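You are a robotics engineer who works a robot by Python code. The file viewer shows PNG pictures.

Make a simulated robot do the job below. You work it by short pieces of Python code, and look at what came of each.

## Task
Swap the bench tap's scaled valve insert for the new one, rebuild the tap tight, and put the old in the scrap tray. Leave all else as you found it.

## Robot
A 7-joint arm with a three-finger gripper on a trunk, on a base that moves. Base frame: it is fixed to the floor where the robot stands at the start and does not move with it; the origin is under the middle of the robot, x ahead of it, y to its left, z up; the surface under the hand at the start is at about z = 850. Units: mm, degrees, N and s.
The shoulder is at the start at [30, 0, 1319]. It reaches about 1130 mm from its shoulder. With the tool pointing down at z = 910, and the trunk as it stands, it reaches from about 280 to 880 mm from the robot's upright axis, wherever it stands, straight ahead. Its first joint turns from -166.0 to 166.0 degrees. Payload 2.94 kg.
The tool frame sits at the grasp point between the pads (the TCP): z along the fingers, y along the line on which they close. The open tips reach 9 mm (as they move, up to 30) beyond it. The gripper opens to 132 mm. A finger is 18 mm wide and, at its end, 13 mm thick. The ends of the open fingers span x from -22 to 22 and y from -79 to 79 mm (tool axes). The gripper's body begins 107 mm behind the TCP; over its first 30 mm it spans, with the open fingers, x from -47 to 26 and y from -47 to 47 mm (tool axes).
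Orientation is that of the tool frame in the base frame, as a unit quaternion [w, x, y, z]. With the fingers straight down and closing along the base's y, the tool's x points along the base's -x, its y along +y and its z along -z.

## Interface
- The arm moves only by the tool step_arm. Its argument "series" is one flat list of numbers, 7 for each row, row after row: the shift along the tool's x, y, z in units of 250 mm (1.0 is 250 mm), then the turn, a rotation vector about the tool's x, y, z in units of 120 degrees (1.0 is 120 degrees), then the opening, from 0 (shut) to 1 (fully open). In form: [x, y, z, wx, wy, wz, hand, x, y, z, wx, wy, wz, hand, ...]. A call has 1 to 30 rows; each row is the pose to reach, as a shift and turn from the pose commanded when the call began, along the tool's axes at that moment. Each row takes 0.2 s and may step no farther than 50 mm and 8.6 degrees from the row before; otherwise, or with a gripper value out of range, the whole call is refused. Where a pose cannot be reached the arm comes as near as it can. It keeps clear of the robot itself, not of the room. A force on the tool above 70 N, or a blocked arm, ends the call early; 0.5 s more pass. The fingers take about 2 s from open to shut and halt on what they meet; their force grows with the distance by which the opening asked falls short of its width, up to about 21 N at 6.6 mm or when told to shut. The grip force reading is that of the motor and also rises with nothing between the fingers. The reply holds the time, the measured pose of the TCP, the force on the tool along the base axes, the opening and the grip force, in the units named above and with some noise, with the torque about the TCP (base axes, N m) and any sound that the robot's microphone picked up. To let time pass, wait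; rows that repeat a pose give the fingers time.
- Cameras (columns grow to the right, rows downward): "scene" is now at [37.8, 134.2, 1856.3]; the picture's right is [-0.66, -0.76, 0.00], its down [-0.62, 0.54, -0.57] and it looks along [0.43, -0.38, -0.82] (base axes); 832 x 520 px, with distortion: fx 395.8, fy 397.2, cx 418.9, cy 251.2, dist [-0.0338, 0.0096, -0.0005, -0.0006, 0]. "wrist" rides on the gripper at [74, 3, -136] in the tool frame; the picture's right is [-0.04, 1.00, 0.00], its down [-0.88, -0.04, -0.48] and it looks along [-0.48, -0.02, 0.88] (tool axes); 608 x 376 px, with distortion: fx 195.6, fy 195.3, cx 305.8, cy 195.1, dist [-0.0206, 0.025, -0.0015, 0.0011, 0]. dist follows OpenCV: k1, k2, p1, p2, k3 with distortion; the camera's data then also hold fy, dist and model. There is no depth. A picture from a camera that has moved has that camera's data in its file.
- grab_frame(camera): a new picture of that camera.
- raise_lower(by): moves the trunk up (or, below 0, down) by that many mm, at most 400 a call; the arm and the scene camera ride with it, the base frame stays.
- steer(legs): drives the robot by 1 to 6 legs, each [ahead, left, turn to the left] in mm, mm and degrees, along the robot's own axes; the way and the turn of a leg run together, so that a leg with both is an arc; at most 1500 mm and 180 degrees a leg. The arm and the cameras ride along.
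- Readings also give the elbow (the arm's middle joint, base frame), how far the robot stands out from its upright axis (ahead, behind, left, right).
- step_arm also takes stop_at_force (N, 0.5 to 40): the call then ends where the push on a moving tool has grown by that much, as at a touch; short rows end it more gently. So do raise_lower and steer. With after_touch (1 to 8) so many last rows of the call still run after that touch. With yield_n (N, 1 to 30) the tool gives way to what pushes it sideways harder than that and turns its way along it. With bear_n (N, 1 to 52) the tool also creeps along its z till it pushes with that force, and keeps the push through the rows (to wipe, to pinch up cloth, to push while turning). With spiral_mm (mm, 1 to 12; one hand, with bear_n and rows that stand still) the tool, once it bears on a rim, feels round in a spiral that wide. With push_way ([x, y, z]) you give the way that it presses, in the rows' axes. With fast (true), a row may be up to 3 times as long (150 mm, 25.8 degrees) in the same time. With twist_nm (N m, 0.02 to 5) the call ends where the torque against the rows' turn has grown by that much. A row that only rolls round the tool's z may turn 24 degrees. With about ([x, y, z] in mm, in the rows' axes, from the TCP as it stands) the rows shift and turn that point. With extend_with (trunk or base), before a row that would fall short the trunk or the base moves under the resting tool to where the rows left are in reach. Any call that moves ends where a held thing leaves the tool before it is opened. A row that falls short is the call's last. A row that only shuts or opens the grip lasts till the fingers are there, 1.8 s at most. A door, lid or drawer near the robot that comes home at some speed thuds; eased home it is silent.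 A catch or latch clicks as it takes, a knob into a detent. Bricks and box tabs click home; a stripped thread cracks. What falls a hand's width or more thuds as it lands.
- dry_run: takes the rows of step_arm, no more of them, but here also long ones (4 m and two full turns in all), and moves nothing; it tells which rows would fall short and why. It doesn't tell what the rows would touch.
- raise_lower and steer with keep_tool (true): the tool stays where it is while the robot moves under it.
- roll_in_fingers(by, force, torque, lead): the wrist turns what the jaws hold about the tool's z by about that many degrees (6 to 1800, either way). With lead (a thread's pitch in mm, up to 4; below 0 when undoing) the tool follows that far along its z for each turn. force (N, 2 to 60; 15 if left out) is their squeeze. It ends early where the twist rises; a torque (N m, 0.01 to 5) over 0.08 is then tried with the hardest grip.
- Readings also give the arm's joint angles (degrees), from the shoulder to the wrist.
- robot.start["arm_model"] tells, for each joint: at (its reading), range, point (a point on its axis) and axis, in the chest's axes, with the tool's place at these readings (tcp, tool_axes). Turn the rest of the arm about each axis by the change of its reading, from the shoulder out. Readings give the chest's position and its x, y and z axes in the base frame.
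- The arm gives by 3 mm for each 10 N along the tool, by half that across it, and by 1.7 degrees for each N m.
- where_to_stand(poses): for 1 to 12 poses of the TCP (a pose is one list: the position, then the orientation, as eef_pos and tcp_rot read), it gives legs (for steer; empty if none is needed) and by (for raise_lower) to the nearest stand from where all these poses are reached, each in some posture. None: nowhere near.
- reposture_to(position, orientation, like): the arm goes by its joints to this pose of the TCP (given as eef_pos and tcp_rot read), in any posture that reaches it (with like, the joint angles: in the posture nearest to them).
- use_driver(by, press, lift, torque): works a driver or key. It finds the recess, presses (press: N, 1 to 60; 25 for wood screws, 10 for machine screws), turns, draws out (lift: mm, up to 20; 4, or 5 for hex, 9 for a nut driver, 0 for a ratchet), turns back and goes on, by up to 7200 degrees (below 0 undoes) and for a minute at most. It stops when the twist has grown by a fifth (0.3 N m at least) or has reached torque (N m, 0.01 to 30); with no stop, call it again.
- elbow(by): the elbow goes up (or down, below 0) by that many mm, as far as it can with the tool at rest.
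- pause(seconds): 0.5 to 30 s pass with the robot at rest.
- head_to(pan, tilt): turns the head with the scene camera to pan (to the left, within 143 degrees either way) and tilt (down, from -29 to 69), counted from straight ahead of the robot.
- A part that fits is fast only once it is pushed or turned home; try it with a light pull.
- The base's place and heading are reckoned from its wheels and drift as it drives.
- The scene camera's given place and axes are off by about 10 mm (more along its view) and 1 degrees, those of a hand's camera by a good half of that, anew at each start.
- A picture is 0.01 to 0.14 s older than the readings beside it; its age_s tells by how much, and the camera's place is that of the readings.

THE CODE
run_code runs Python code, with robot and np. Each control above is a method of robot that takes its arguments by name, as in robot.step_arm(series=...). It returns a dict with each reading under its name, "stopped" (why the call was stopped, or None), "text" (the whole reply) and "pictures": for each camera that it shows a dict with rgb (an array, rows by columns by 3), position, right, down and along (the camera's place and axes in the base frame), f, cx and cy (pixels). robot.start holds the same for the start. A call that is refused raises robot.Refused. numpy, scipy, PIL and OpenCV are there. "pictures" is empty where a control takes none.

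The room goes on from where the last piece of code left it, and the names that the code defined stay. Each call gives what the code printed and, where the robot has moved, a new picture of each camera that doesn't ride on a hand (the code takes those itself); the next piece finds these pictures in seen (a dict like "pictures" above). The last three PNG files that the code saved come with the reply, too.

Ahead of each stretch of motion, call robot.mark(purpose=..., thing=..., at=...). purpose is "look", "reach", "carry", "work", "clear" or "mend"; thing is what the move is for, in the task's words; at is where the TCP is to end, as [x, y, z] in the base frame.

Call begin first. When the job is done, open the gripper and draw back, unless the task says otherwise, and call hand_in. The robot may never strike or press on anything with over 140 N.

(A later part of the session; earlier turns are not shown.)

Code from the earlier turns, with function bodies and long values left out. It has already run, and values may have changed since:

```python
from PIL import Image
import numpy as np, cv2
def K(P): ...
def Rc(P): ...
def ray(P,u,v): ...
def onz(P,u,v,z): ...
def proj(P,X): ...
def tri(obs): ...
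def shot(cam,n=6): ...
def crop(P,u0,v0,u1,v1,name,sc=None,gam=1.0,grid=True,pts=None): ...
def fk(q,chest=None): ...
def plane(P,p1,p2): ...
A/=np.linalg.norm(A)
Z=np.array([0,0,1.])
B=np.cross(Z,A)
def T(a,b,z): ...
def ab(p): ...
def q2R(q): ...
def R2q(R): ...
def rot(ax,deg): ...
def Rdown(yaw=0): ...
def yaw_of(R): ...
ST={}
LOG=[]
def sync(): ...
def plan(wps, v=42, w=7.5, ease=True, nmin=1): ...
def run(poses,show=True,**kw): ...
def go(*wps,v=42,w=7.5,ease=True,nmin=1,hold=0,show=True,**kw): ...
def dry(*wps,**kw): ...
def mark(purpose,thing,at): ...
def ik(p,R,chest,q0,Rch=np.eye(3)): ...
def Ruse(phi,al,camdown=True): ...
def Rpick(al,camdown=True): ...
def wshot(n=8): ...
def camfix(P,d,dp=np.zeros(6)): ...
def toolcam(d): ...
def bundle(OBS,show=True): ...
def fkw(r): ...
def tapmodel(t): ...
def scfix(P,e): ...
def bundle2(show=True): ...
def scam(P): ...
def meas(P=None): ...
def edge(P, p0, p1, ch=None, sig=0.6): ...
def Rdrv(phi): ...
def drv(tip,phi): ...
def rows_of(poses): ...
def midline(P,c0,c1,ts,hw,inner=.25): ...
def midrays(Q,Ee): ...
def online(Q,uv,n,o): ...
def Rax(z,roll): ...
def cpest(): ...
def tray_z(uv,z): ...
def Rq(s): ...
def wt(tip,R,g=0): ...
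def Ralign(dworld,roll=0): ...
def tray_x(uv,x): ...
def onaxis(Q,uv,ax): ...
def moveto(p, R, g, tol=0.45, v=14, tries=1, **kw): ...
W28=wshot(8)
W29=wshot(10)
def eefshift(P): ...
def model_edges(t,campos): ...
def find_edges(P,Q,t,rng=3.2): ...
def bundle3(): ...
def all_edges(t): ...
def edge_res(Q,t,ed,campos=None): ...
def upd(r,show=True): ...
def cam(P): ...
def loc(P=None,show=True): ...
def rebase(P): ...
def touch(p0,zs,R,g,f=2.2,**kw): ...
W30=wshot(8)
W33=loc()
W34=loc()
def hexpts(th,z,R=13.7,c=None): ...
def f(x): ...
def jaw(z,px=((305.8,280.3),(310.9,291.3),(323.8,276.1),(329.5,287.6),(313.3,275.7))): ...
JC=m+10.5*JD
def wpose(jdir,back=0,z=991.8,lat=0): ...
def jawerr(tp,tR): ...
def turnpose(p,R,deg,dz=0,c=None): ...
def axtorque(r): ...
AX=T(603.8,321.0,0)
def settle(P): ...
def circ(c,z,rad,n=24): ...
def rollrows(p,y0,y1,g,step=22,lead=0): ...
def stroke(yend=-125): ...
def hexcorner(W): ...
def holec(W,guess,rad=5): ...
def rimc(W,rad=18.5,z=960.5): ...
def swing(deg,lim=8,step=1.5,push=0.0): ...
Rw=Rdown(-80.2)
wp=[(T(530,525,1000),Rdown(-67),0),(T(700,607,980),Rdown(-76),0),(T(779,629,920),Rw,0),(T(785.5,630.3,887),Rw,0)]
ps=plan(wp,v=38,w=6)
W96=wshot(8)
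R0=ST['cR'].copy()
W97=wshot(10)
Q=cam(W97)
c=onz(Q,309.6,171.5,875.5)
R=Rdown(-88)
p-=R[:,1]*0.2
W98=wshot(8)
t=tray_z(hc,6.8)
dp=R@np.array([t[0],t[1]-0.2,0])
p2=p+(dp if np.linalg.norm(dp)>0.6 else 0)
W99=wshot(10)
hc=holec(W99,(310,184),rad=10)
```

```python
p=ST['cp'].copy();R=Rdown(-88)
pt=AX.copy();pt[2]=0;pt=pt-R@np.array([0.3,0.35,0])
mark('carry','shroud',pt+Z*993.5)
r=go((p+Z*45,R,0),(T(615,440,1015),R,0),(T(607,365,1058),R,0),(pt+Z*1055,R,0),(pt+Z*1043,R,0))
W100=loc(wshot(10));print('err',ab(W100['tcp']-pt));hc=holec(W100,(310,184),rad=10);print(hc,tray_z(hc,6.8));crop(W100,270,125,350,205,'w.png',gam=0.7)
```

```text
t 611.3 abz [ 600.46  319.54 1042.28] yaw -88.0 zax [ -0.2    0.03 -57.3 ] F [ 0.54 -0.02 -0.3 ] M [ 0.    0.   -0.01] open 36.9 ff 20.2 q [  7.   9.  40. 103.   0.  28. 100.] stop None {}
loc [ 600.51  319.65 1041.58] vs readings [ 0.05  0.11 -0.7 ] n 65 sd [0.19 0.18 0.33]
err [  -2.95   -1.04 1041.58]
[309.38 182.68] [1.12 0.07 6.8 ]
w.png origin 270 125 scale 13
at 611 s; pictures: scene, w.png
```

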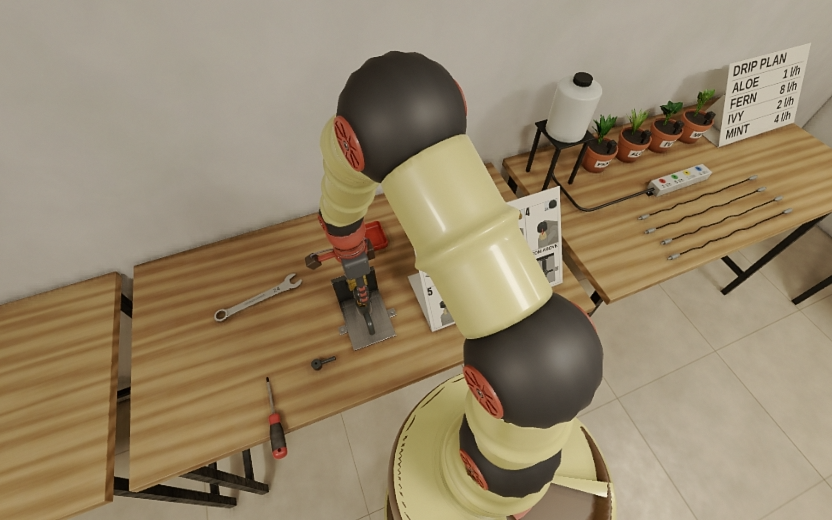

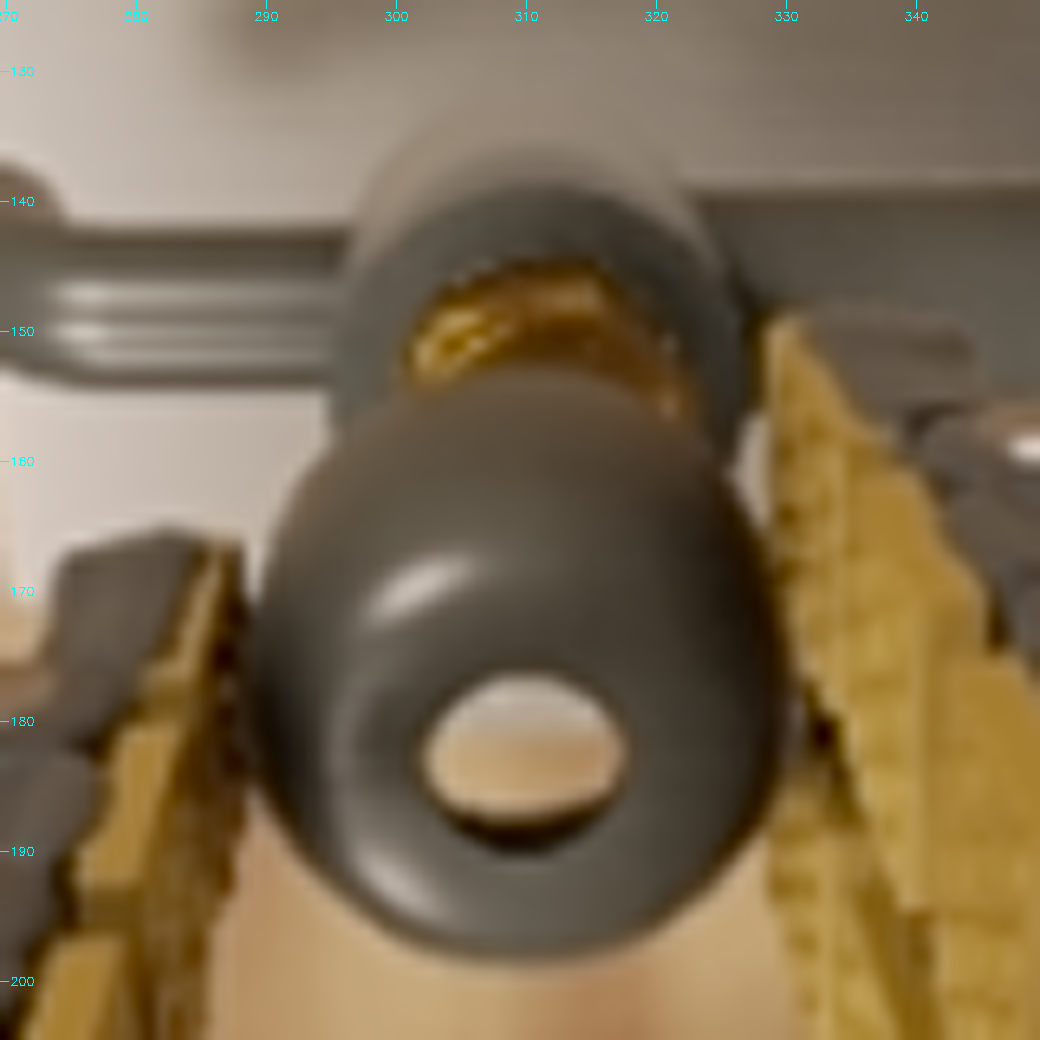

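```python
settle(W100)
r=go((pt+Z*1036,R,0),(pt+Z*1018.5,R,0),v=8)
W101=loc(wshot(12));print('err',ab(W101['tcp']-pt));Q=cam(W101)
crop(W101,290,160,330,200,'w.png',gam=0.7,pts=np.r_[proj(Q,circ(AX,1002.7,5.5,16)),[proj(Q,AX+Z*1002.7)]])
```

```text
t 612.6 abz [ 604.11  319.67 1019.32] yaw -88.1 zax [  0.36   0.21 -57.3 ] F [ 0.25  0.2  -1.  ] M [-0.02 -0.01 -0.01] open 36.9 ff 20.0 q [  7.  11.  41. 102.   0.  26. 100.] stop None {}
loc [ 603.77  320.17 1018.98] vs readings [-0.34  0.5  -0.33] n 66 sd [0.17 0.16 0.27]
err [   0.31   -0.52 1018.98]
w.png origin 290 160 scale 27
at 613 s; pictures: scene, w.png
```

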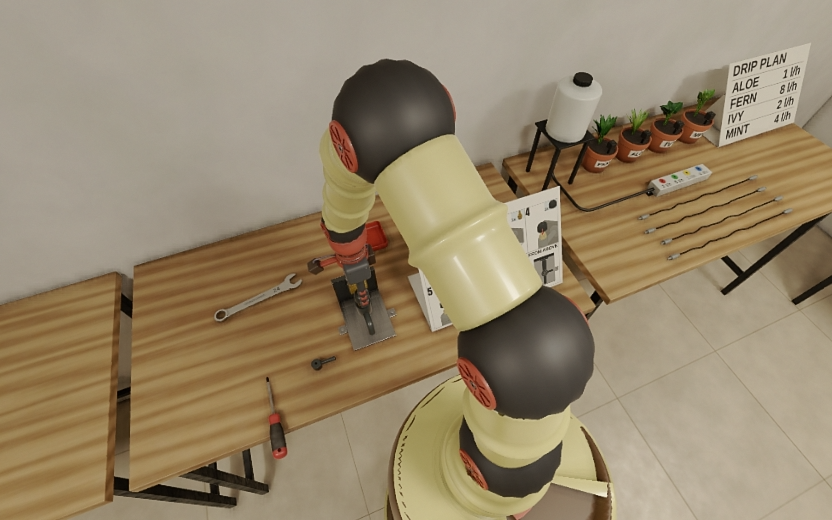

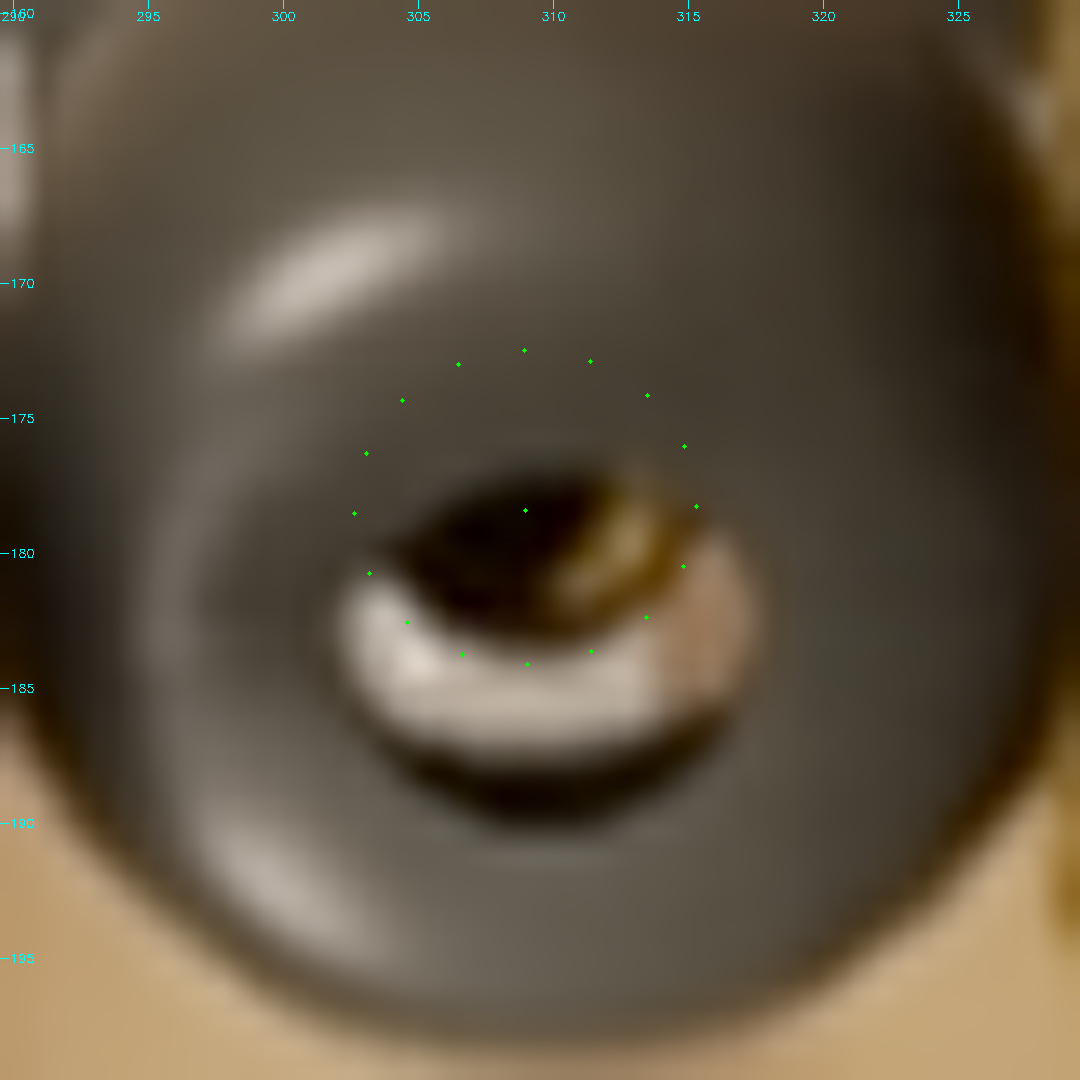

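```python
settle(W101)
r=touch(pt+T(.15,.1,0),[1017,1014,1010,1005,1001,998,996,994.5,993,991.8,990.8,990],R,0,f=3.5)
W102=loc(wshot(12));print('err',ab(W102['tcp']-pt));crop(W102,270,125,350,205,'w.png',gam=0.7)
```

```text
t 615.0 abz [603.5  320.58 996.65] yaw -88.0 zax [ -0.27  -0.08 -57.3 ] F [ 0.03  1.39 -0.3 ] M [ 0.03 -0.02  0.02] open 36.9 ff 20.4 q [  7.  14.  42. 100.   0.  24. 100.] stop stopped in row 9: the force on the tool changed by as much as was asked; the commanded pose now lies on the row's line, as far along as the tool got {}
loc [603.38 320.77 996.04] vs readings [-0.13  0.19 -0.62] n 67 sd [0.16 0.15 0.24]
err [ -0.09   0.08 996.04]
w.png origin 270 125 scale 13
at 615 s; pictures: scene, w.png
```

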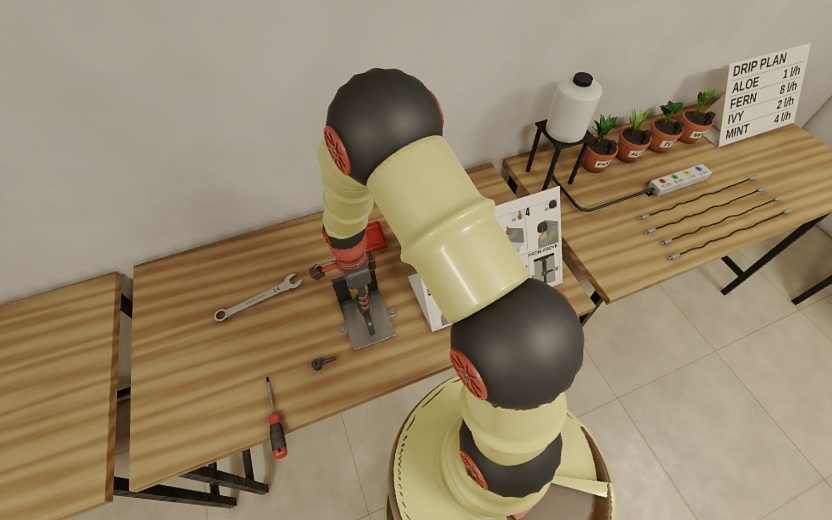

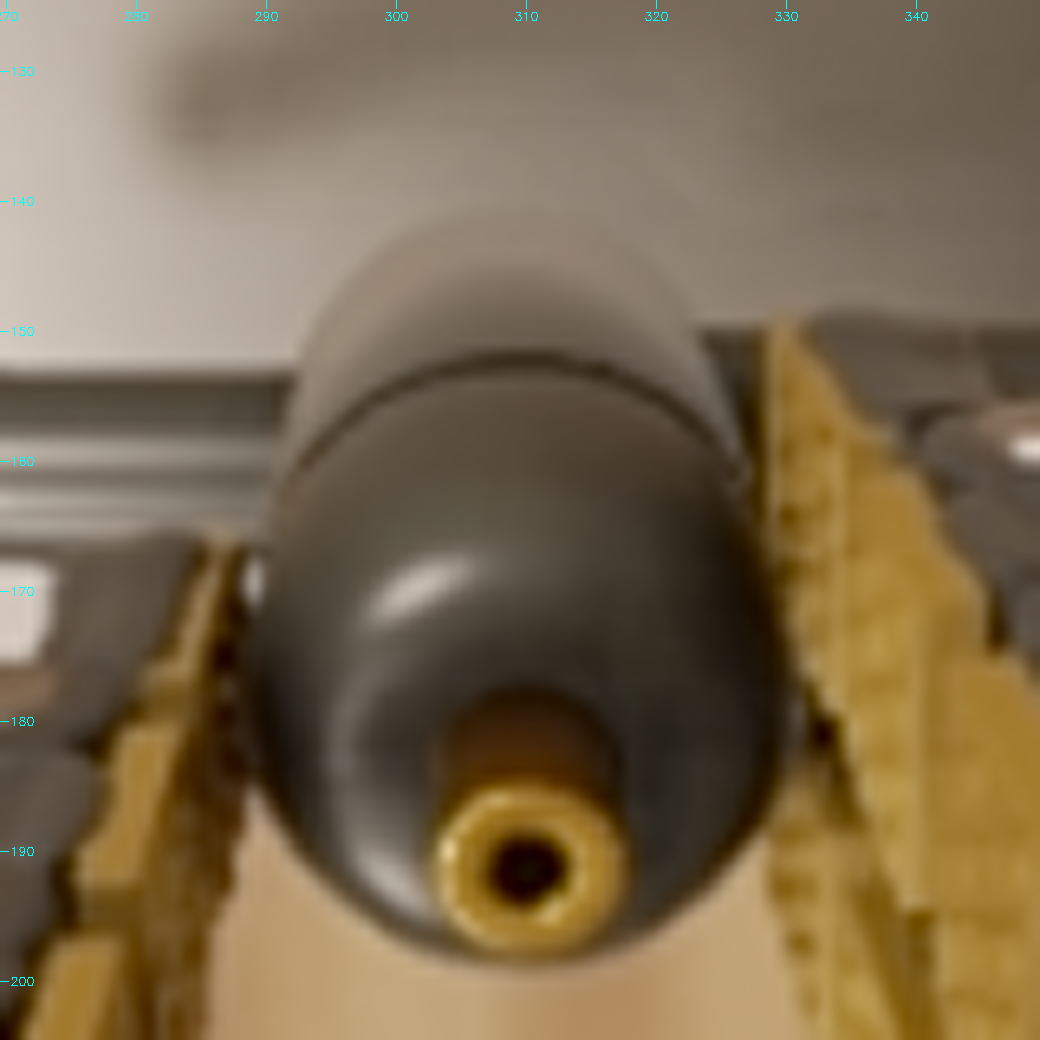

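```python
for i in range(28,39):
    W=globals()['W%d'%i];print(i,ab(W.get('tcp',W['tp'])).round(1),'yaw %.1f'%yaw_of(W['tR']),W['open'],'tcp' in W)
for i in range(39,48):
    l=LOG[i];print(i,l['time_s'],ab(np.array(l['eef_pos'])).round(1),l['opening'],l['force'],l.get('mean force'),l['torque'],(l['stopped'] or '')[:30])
```

```text
28 [ 602.1  318.9 1017.6] yaw -90.1 25.1 False
29 [ 603.5  320.7 1045.6] yaw -90.2 25.1 True
30 [530.2 479.7 881.9] yaw -90.2 25.1 False
31 [530.8 479.7 880.3] yaw -90.2 37.8 False
32 [ 605.4  319.7 1044.3] yaw -90.1 54.5 True
33 [602.7 322.8 992.6] yaw -90.1 37.0 True
34 [602.9 322.3 996.6] yaw -90.1 37.0 True
35 [ 604.5  322.2 1049.6] yaw -90.0 37.0 True
36 [ 624.3  354.2 1045.8] yaw -60.1 37.0 True
37 [619.5 468.  889.3] yaw 0.2 37.0 False
38 [619.5 466.8 881.3] yaw 0.1 50.0 False
39 272.2 [530.7 479.8 880.5] 37.8 [0.1, 0.0, 0.5] None [-0.02, 0.01, 0.0] 
40 275.1 [ 605.7  319.1 1045. ] 54.5 [0.2, -0.2, -0.9] None [0.01, -0.01, 0.03] 
41 276.5 [604.  322.9 993.1] 48.9 [-0.5, -0.1, 0.1] None [-0.02, 0.0, -0.01] 
42 277.6 [604.1 323.1 992.8] 37.0 [-0.2, 0.0, 0.4] [0.04, -0.05, 0.04] [0.02, 0.01, 0.0] 
43 279.5 [603.  322.5 996.4] 37.0 [-0.1, -1.0, -0.3] None [-0.01, -0.01, 0.03] stopped in row 7: the force on
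44 283.4 [ 604.   320.4 1049.3] 37.0 [0.1, 0.4, -0.3] None [-0.01, 0.0, 0.0] 
45 285.0 [ 625.1  354.  1045.5] 37.0 [0.0, 0.2, -0.2] None [0.03, -0.01, 0.03] 
46 287.4 [619.3 467.8 889.5] 37.0 [-0.1, -0.5, -1.6] None [-0.03, -0.03, 0.01] 
47 289.9 [618.  467.6 882.4] 37.0 [0.1, 0.4, -0.6] None [0.0, 0.0, -0.02] stopped in row 10: the force o
at 615 s; pictures: none, as the robot has not moved
```

```python
ims=[]
for W in (W33,W34,W102):
    crop(W,282,138,338,203,'t.png',sc=9,gam=0.7);ims.append(np.array(Image.open('t.png')))
    Q=cam(W);print('spindle',holec(W,proj(Q,AX+Z*1003)).round(2))
Image.fromarray(np.hstack(ims)).save('t.png')
for W in (W33,W34,W102):
    g=W['rgb'].sum(2);print(g[146:162,307:312].mean(1).round(0));print(g[194:205,302:304].mean(1).round(0))
```

```text
t.png origin 282 138 scale 9
spindle [311.44 195.84]
t.png origin 282 138 scale 9
spindle [311.28 192.7 ]
t.png origin 282 138 scale 9
spindle [310.09 191.44]
[301. 297. 278. 254. 235. 218. 203. 192. 178. 167. 156. 146. 139. 132. 128. 127.]
[238. 300. 356. 349. 242. 160. 226. 407. 421. 412. 413.]
[296. 269. 246. 228. 212. 197. 189. 140.  65. 128. 161. 148. 140. 135. 130. 128.]
[253. 320. 378. 354. 228. 179. 280. 418. 420. 415. 414.]
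[248. 228. 211. 194. 183. 168.  71.  94. 151. 141. 134. 131. 130. 128. 127. 130.]
[313. 250. 155. 160. 292. 406. 404. 400. 400. 402. 402.]
at 615 s; pictures: t.png
```

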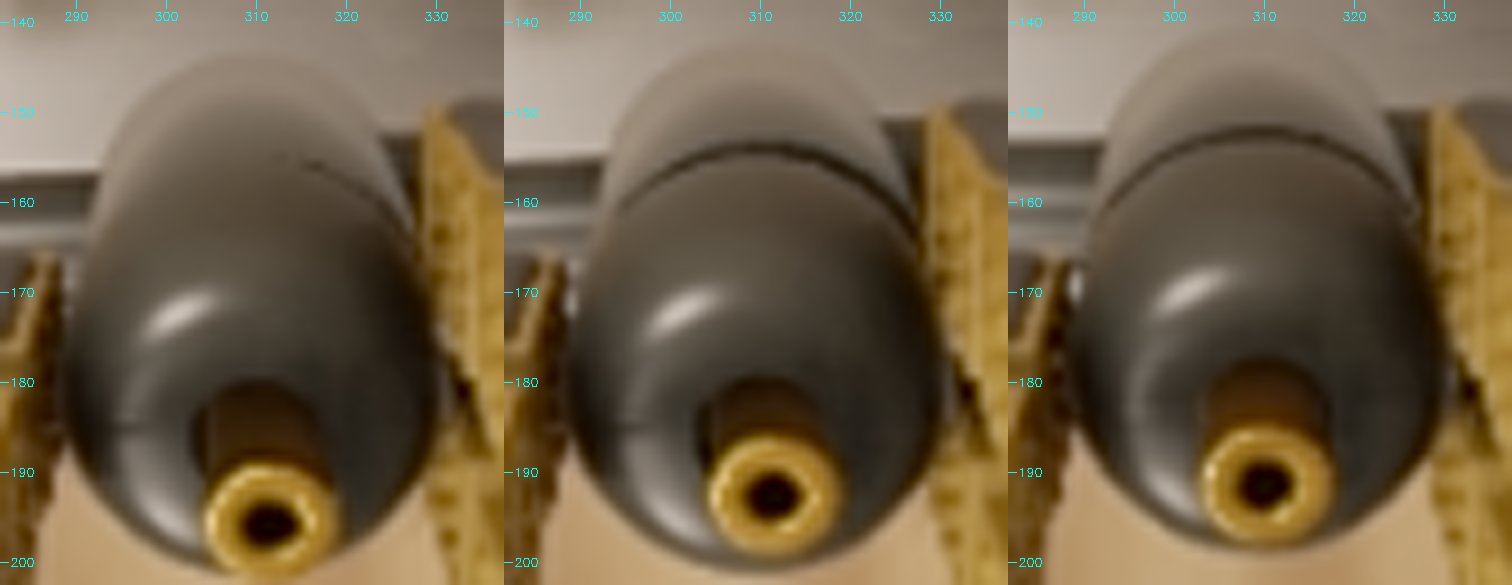

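```python
settle(W102)
p=ST['cp']+B*0.4
mark('work','shroud',p-Z*2.7)
r=run([(p,R,0)]*6,bear_n=7)
W103=loc(wshot(12));print('err',ab(W103['tcp']-pt));crop(W103,270,125,350,205,'w.png',gam=0.7);print(r['text'][-150:])
```

```text
t 616.4 abz [603.16 320.49 993.54] yaw -88.1 zax [  0.16   0.09 -57.3 ] F [-2.85 -0.06  7.6 ] M [-0.01  0.11  0.  ] open 36.9 ff 20.6 q [  7.  14.  43. 100.   0.  24. 100.] stop None {'mean force': [-2.15, 1.0, 6.91]}
loc [603.4  320.74 994.37] vs readings [0.25 0.25 0.82] n 65 sd [0.16 0.15 0.24]
err [ -0.06   0.05 994.37]
w.png origin 270 125 scale 13
st position: [183.8, 156.9, 1317.8]
chest axes: [[1.0, -0.0044, -0.0032], [0.0044, 1.0, -0.0007], [0.0032, 0.0007, 1.0]]
head pan, tilt: [-41.0, 54.8]
at 616 s; pictures: scene, w.png
```

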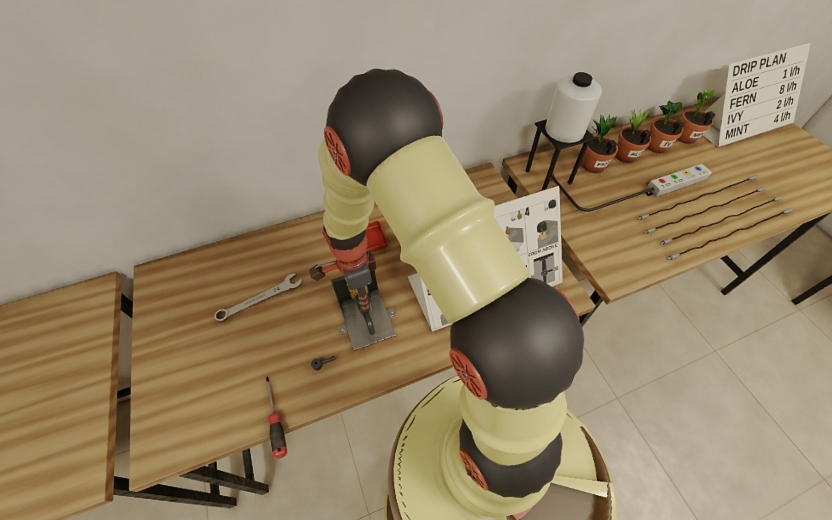

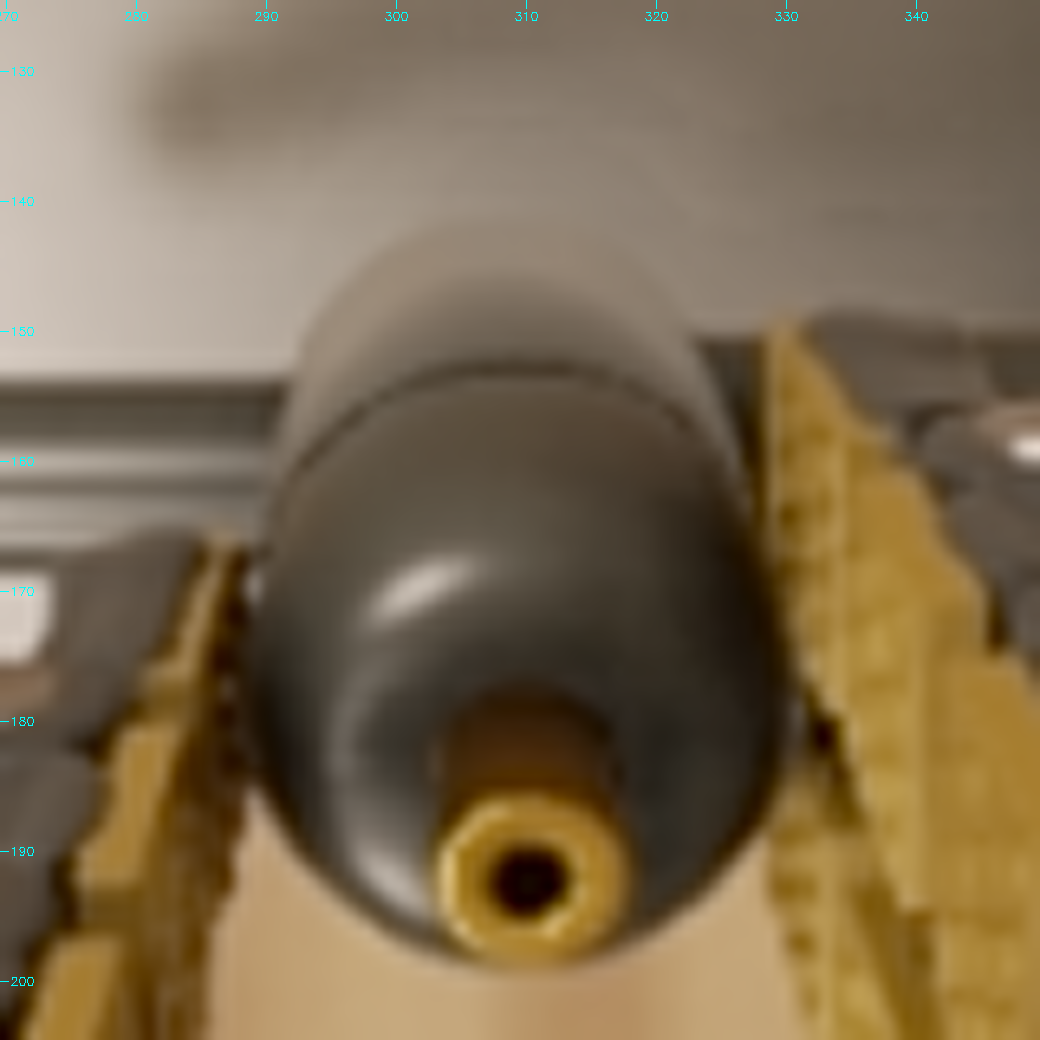

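```python
p=ST['cp']-A*0.3
r=run([(p,ST['cR'],0)]*6,bear_n=18)
W104=loc(wshot(12));print('err',ab(W104['tcp']-pt));print(r['text'][-150:])
ims=[]
for W in (W33,W103,W104):
    crop(W,282,138,338,203,'t.png',sc=9,gam=0.7);ims.append(np.array(Image.open('t.png')))
    Q=cam(W);print('spindle',holec(W,proj(Q,AX+Z*1003)).round(2))
    g=W['rgb'].sum(2);print(g[146:162,307:312].mean(1).round(0));print(g[194:205,302:304].mean(1).round(0))
Image.fromarray(np.hstack(ims)).save('t.png')
```

```text
t 617.8 abz [604.12 320.46 991.75] yaw -88.1 zax [  0.32   0.23 -57.3 ] F [-2.47 -1.1  15.  ] M [-0.03  0.02 -0.02] open 36.9 ff 20.0 q [  7.  14.  43. 100.   0.  23. 100.] stop None {'mean force': [-3.25, 0.48, 15.19]}
loc [603.62 320.42 992.22] vs readings [-0.5  -0.04  0.47] n 68 sd [0.17 0.14 0.24]
err [  0.16  -0.26 992.22]
st position: [183.0, 156.7, 1318.1]
chest axes: [[1.0, -0.0044, -0.0024], [0.0044, 1.0, -0.0008], [0.0024, 0.0008, 1.0]]
head pan, tilt: [-41.0, 54.8]
t.png origin 282 138 scale 9
spindle [311.44 195.84]
[301. 297. 278. 254. 235. 218. 203. 192. 178. 167. 156. 146. 139. 132. 128. 127.]
[238. 300. 356. 349. 242. 160. 226. 407. 421. 412. 413.]
t.png origin 282 138 scale 9
spindle [310.23 192.36]
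[271. 248. 228. 210. 196. 182. 140.  98. 153. 146. 138. 133. 132. 130. 129. 134.]
[323. 256. 154. 158. 295. 414. 413. 408. 408. 408. 409.]
t.png origin 282 138 scale 9
spindle [310.43 193.36]
[275. 250. 231. 212. 197. 183. 152. 106. 140. 145. 138. 131. 131. 129. 128. 130.]
[307. 323. 250. 165. 188. 330. 405. 402. 399. 398. 400.]
at 618 s; pictures: scene, t.png
```

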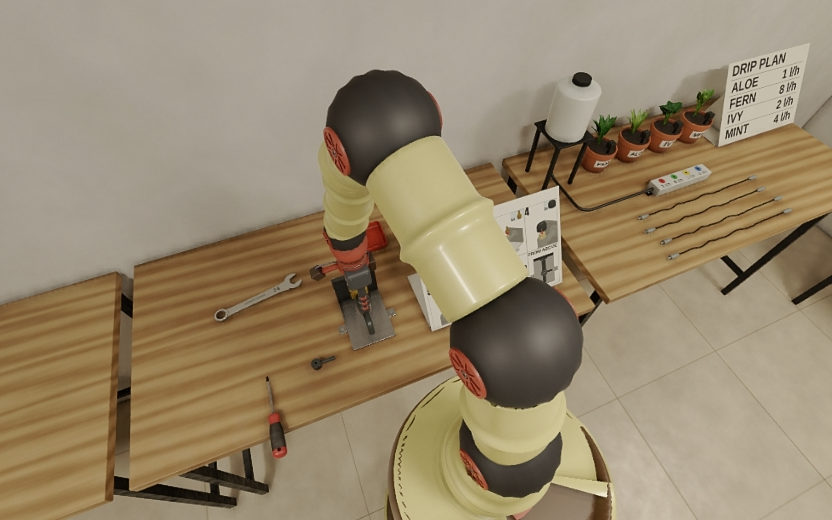

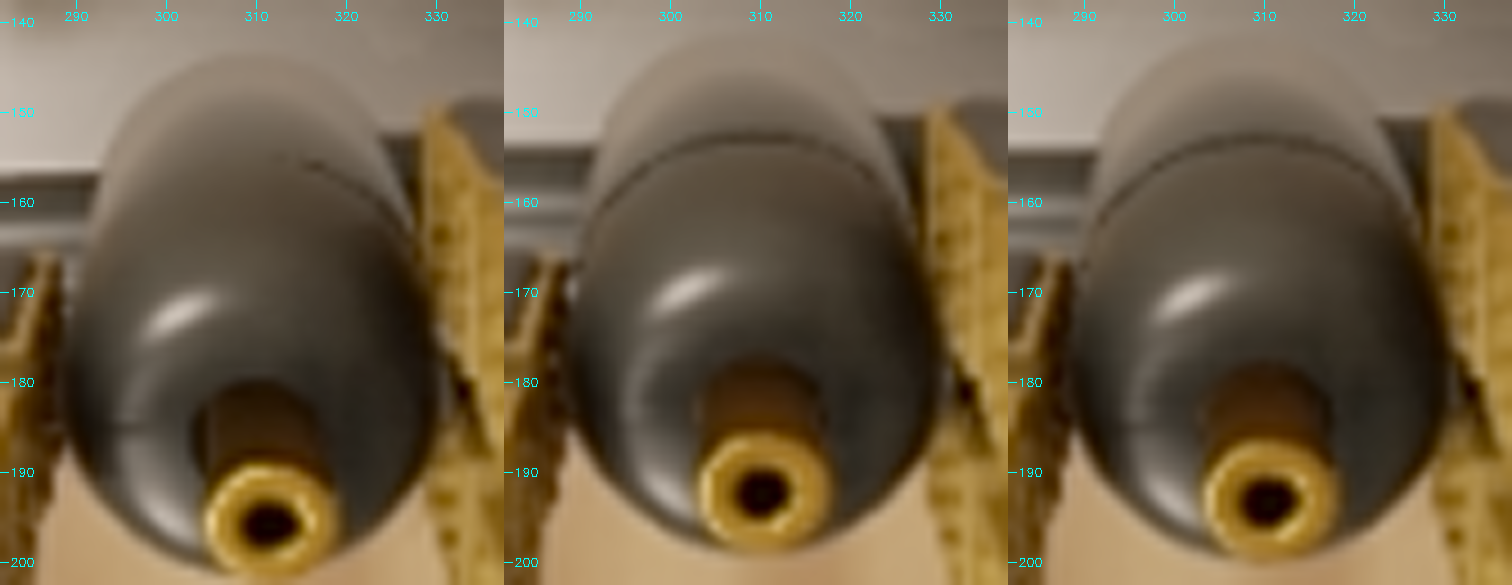

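```python
settle(W104);ST['cp']=ST['cp']-Z*4.5-ST['cR'][:,0]*0+A*0.4
p=W104['tcp'].copy();R0=ST['cR'].copy();R=Rdown(-90)
mark('clear','shroud',p+Z*48)
r=run([(p-Z*.3,R0,0),(p-Z*.3,R0,50)])
W105=loc(wshot(10));settle(W105);p=ST['cp'].copy()
crop(W105,270,125,350,205,'w2.png',gam=0.7)
mark('reach','lever',T(530.5,479.7,881.5))
r=go((p+Z*46,R0,50),(T(585,370,1040),R,46),(T(538,465,975),R,40),(T(530.5,479.7,915),R,38))
W106=wshot(10);crop(W106,260,125,360,235,'w.png',gam=0.7)
```

```text
t 619.0 abz [602.38 319.88 990.5 ] yaw -88.0 zax [  0.25   0.16 -57.3 ] F [-0.66 -0.24  0.1 ] M [-0.02 -0.03 -0.02] open 50.1 ff 0.0 q [  7.  14.  43. 100.   0.  23. 100.] stop None {}
loc [602.68 319.83 990.78] vs readings [ 0.3  -0.06  0.29] n 65 sd [0.16 0.14 0.22]
w2.png origin 270 125 scale 13
t 621.5 abz [531.12 479.61 913.26] yaw -90.1 zax [ -0.27  -0.39 -57.3 ] F [-0.06 -0.13 -1.3 ] M [ 0.   -0.04 -0.01] open 38.7 ff 0.0 q [-15.  22.  46.  95.  -0.  16. 125.] stop None {}
w.png origin 260 125 scale 10
at 622 s; pictures: scene, w2.png, w.png
```

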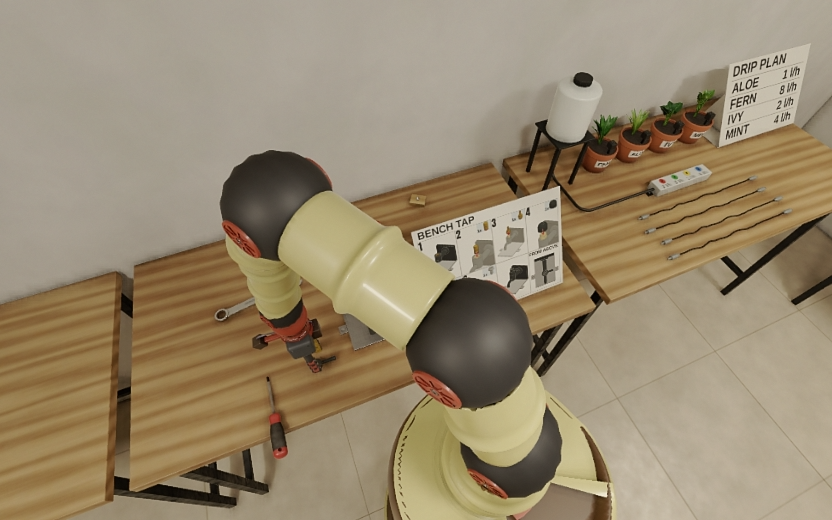

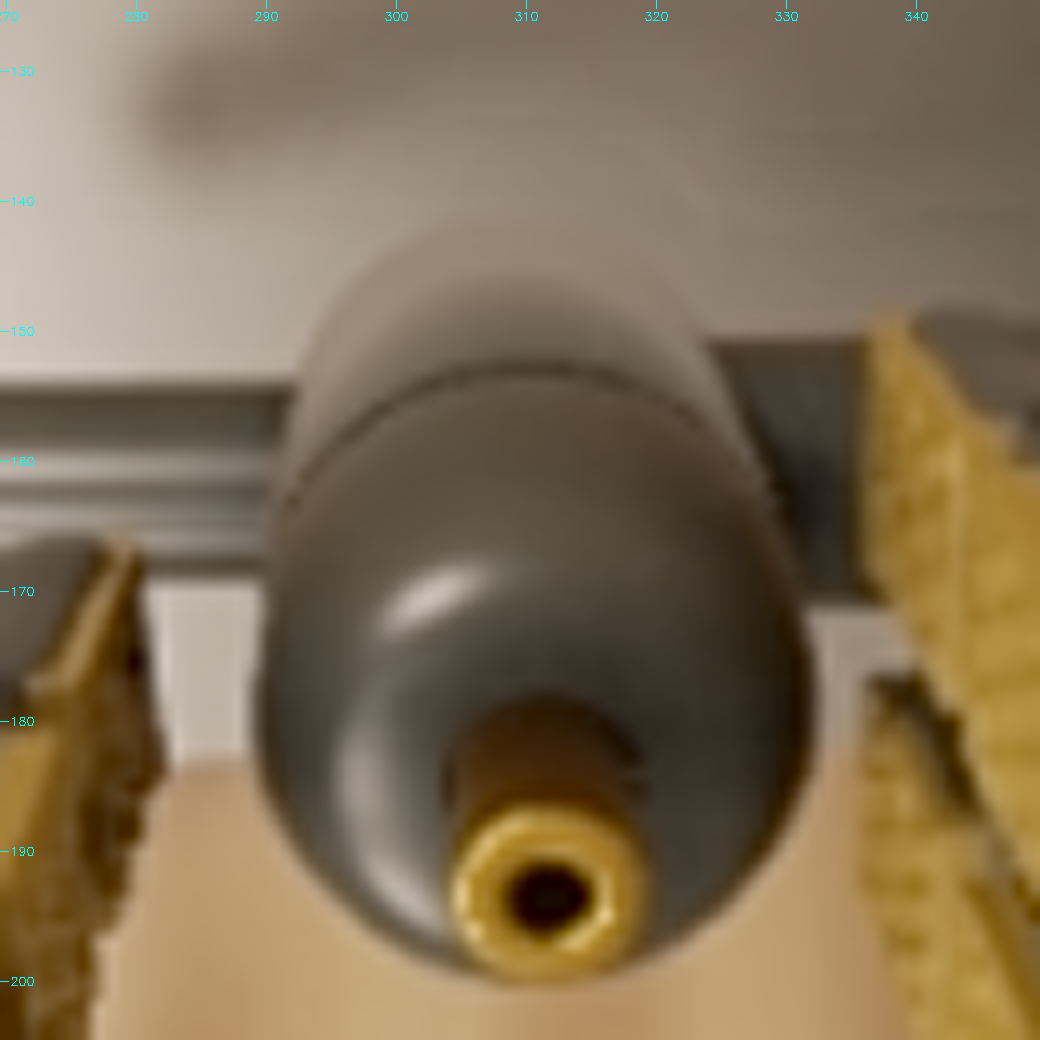

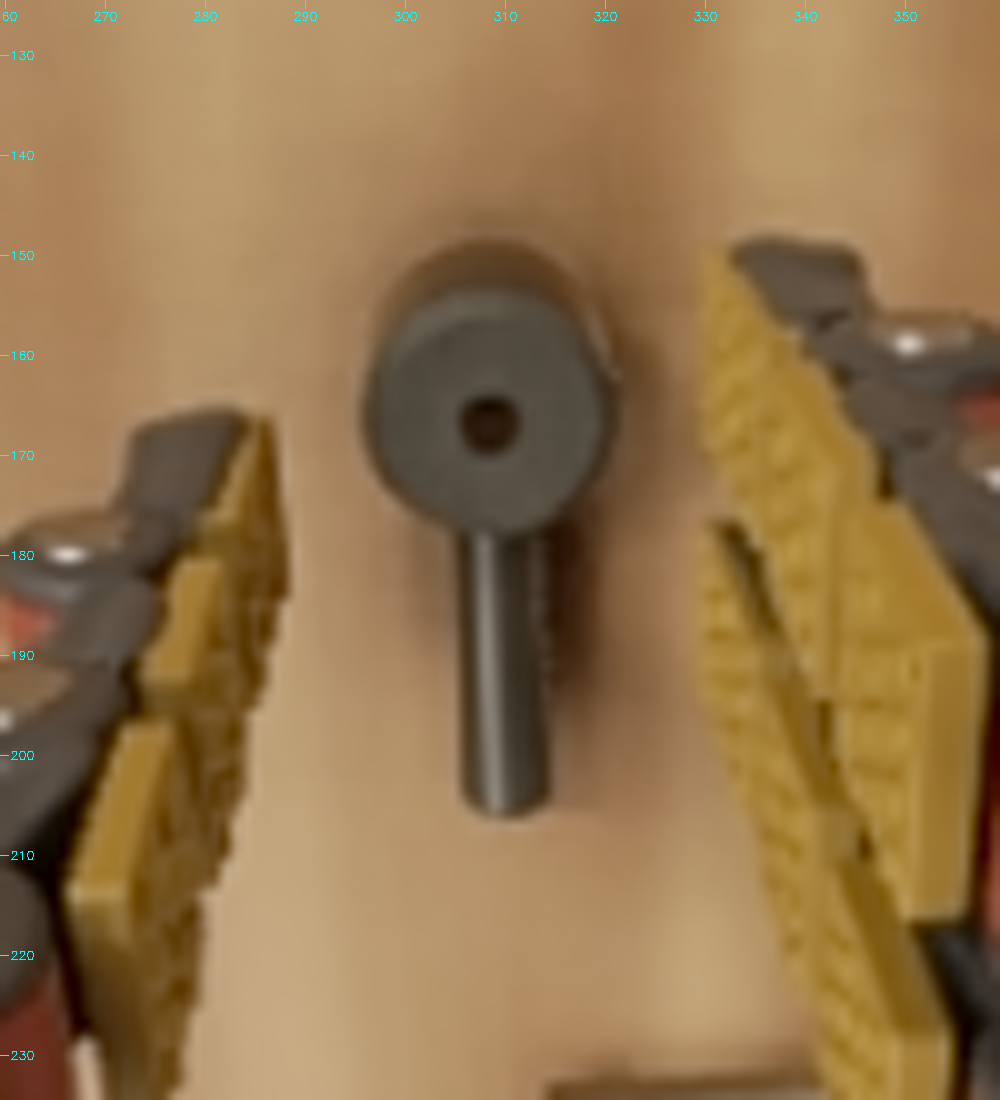

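```python
for W in (W28,W29,W30):
    hc=holec(W,(310,181),rad=6);print(hc,ab(W.get('tcp',W['tp'])),tray_z(hc,12.6))
Q=cam(W106);hc=holec(W106,(308.5,167),rad=5);c=onz(Q,*hc,869);print(hc,ab(c),'bar',ab(onz(Q,310.2,203,864)-c))
sync();R=Rdown(-90);p=c.copy();p[2]=882.5;p-=R[:,1]*0.5
mark('reach','lever',p)
r=go((p+Z*16,R,37),(p,R,34),v=14)
W107=wshot(8);hc=holec(W107,(310,180),rad=6);t=tray_z(hc,13.5);print(hc,t)
dp=R@np.array([t[0],t[1]-0.5,0]);big=np.linalg.norm(dp)>0.6
p2=p+(dp if big else 0)
r=run(([(p2,R,32)] if big else [])+[(p2,R,0)])
W108=wshot(10);hc=holec(W108,(310,180),rad=6);print(hc,tray_z(hc,13.5));crop(W108,270,145,350,235,'w.png',gam=0.7,pts=hc)
```

```text
[308.84 180.05] [ 602.08  318.95 1017.6 ] [ 0.89 -0.25 12.6 ]
[309.84 180.87] [ 603.55  320.69 1045.56] [ 0.07  0.57 12.6 ]
[309.73 180.37] [530.2  479.71 881.9 ] [ 0.55  0.5  12.6 ]
[308.46 166.99] [531.06 480.03 869.  ] bar [  0.   -45.17  -5.  ]
t 622.7 abz [530.82 480.67 884.3 ] yaw -90.1 zax [  0.01   0.15 -57.3 ] F [ 0.13 -0.06 -0.1 ] M [-0.03 -0.01  0.01] open 34.5 ff 0.0 q [-15.  25.  48.  93.   1.  14. 124.] stop None {}
[310.02 179.58] [ 0.87  0.78 13.5 ]
t 623.9 abz [530.56 482.41 882.77] yaw -90.1 zax [ -0.14   0.13 -57.3 ] F [ 0.07 -0.19  0.  ] M [0.01 0.   0.  ] open 25.2 ff 20.5 q [-15.  26.  48.  93.   1.  14. 124.] stop None {}
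[309.75 182.15] [-1.55  0.46 13.5 ]
w.png origin 270 145 scale 12
at 624 s; pictures: scene, w.png
```

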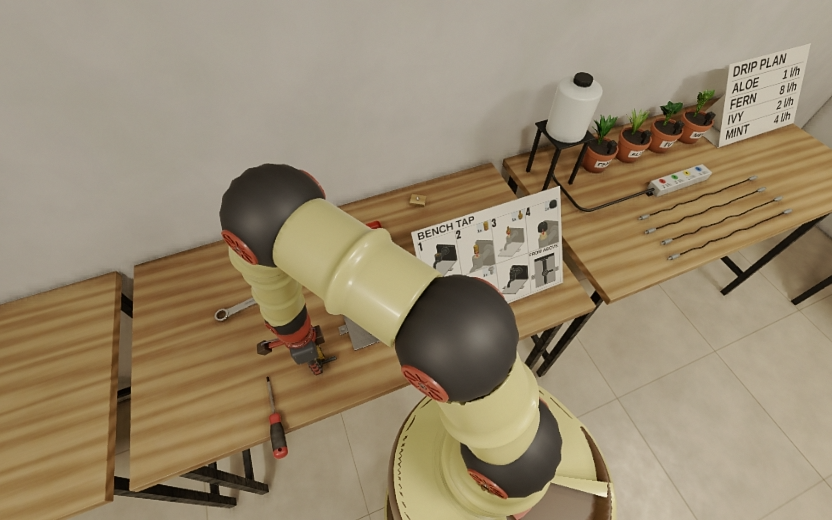

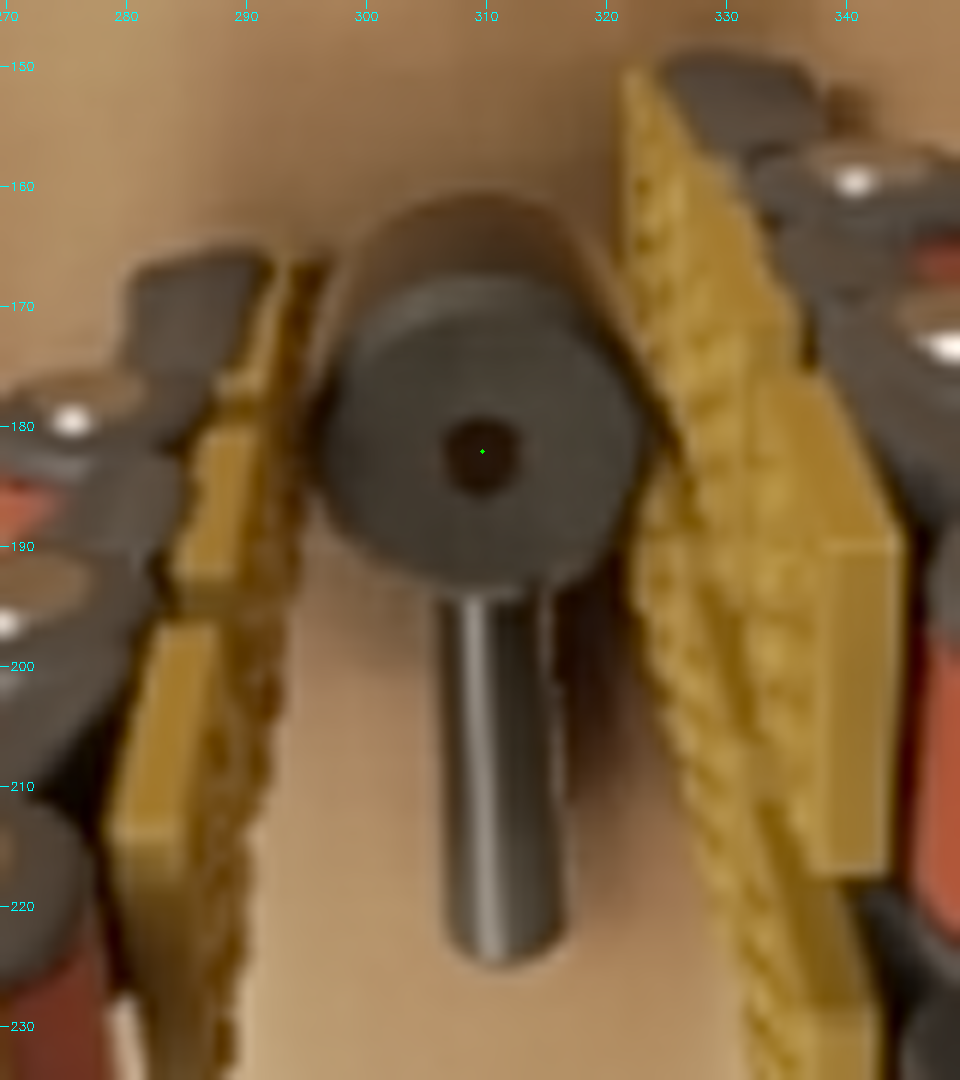

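```python
p=ST['cp'].copy();R=Rdown(-90)
pt=AX.copy();pt[2]=0;pt=pt-R@np.array([-1.4,0.45,0])
mark('carry','lever',pt+Z*1019)
r=go((p+Z*45,R,0),(T(548,450,1015),R,0),(T(592,358,1060),R,0),(pt+Z*1058,R,0),(pt+Z*1047,R,0))
W109=loc(wshot(10));print('err',ab(W109['tcp']-pt));hc=holec(W109,(310,182),rad=6);print(hc,tray_z(hc,13.5));crop(W109,270,125,350,235,'w.png',gam=0.7)
```

```text
t 626.2 abz [ 603.67  323.46 1046.45] yaw -90.1 zax [  0.11   0.14 -57.3 ] F [-0.51  0.24 -0.6 ] M [0.   0.   0.01] open 25.2 ff 20.7 q [  7.   8.  40. 103.   0.  29. 102.] stop None {}
loc [ 603.25  322.6  1045.96] vs readings [-0.42 -0.86 -0.49] n 70 sd [0.19 0.19 0.3 ]
err [  -0.1     0.2  1045.96]
[309.81 182.6 ] [-1.98  0.49 13.5 ]
w.png origin 270 125 scale 10
at 626 s; pictures: scene, w.png
```

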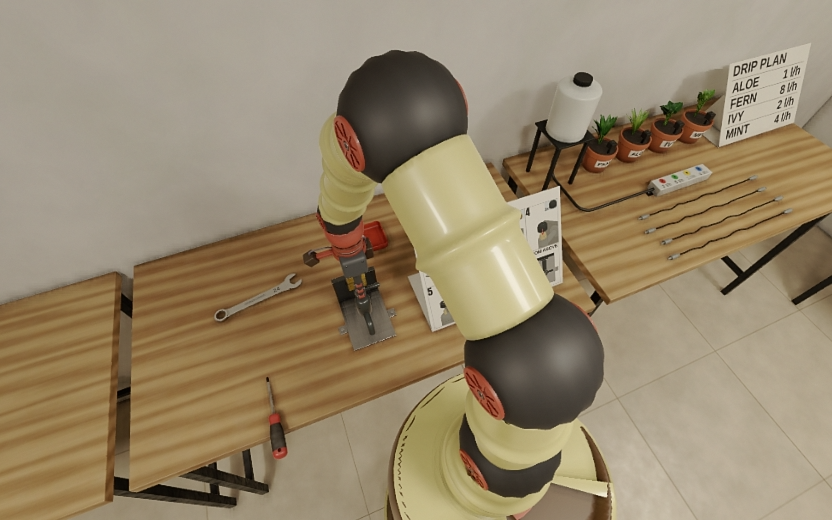

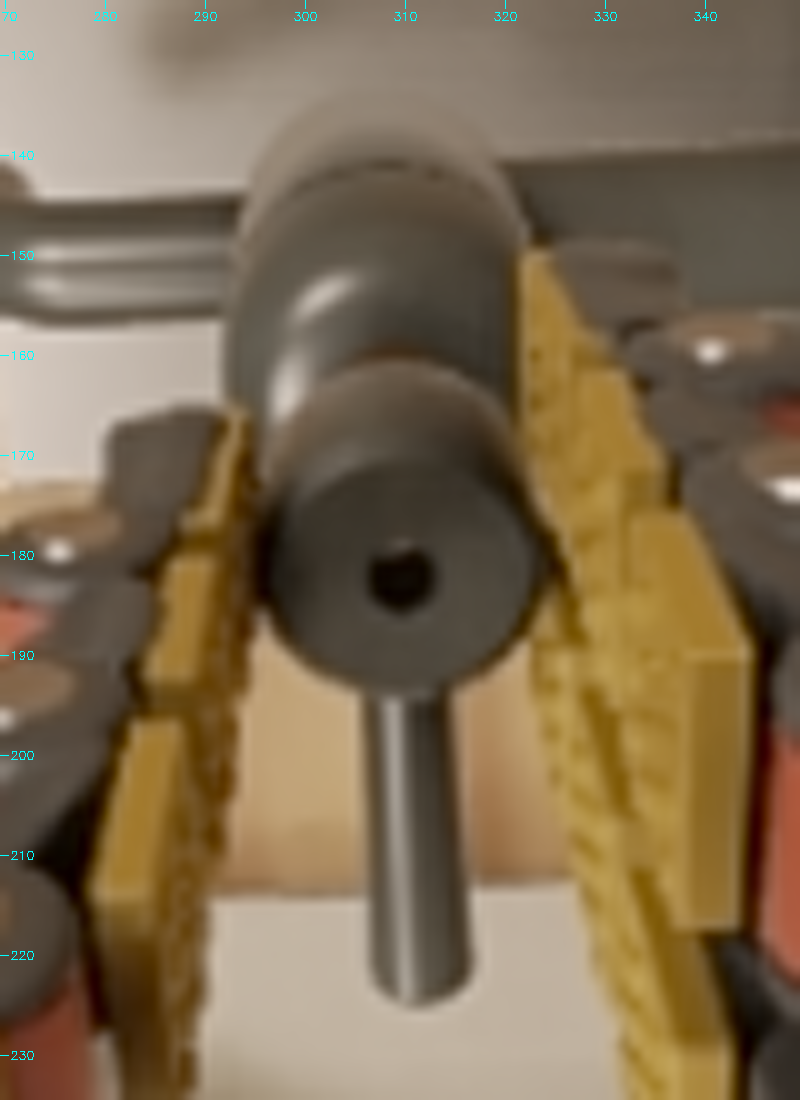

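```python
g=W108['rgb'].sum(2);print(g[157:166,307:312].mean(1).round(0));print(tray_z((309.4,160.8),33.2))
settle(W109)
pt=AX.copy();pt[2]=0;pt=pt-R@np.array([-1.6,0.5,0])
r=touch(pt,[1043,1039.5,1037,1035,1032,1028,1024,1021.5,1020,1018.5,1017.3,1016.2],R,0,f=3.5)
W110=loc(wshot(12));print('err',ab(W110['tcp']-pt));crop(W110,270,125,350,235,'w.png',gam=0.7)
```

```text
[196. 184. 175. 173. 110.  93.  92.  85.  83.]
[10.87  1.2  33.2 ]
t 627.9 abz [ 602.38  321.54 1036.73] yaw -90.1 zax [  0.09   0.25 -57.3 ] F [-0.87 -0.53  1.  ] M [ 0.01  0.   -0.01] open 25.2 ff 20.8 q [  7.   9.  41. 102.   0.  28. 102.] stop stopped in row 6: the force on the tool changed by as much as was asked; the commanded pose now lies on the row's line, as far along as the tool got {}
loc [ 601.88  321.71 1036.06] vs readings [-0.51  0.18 -0.67] n 69 sd [0.18 0.18 0.3 ]
err [  -1.42   -0.89 1036.06]
w.png origin 270 125 scale 10
at 628 s; pictures: scene, w.png
```

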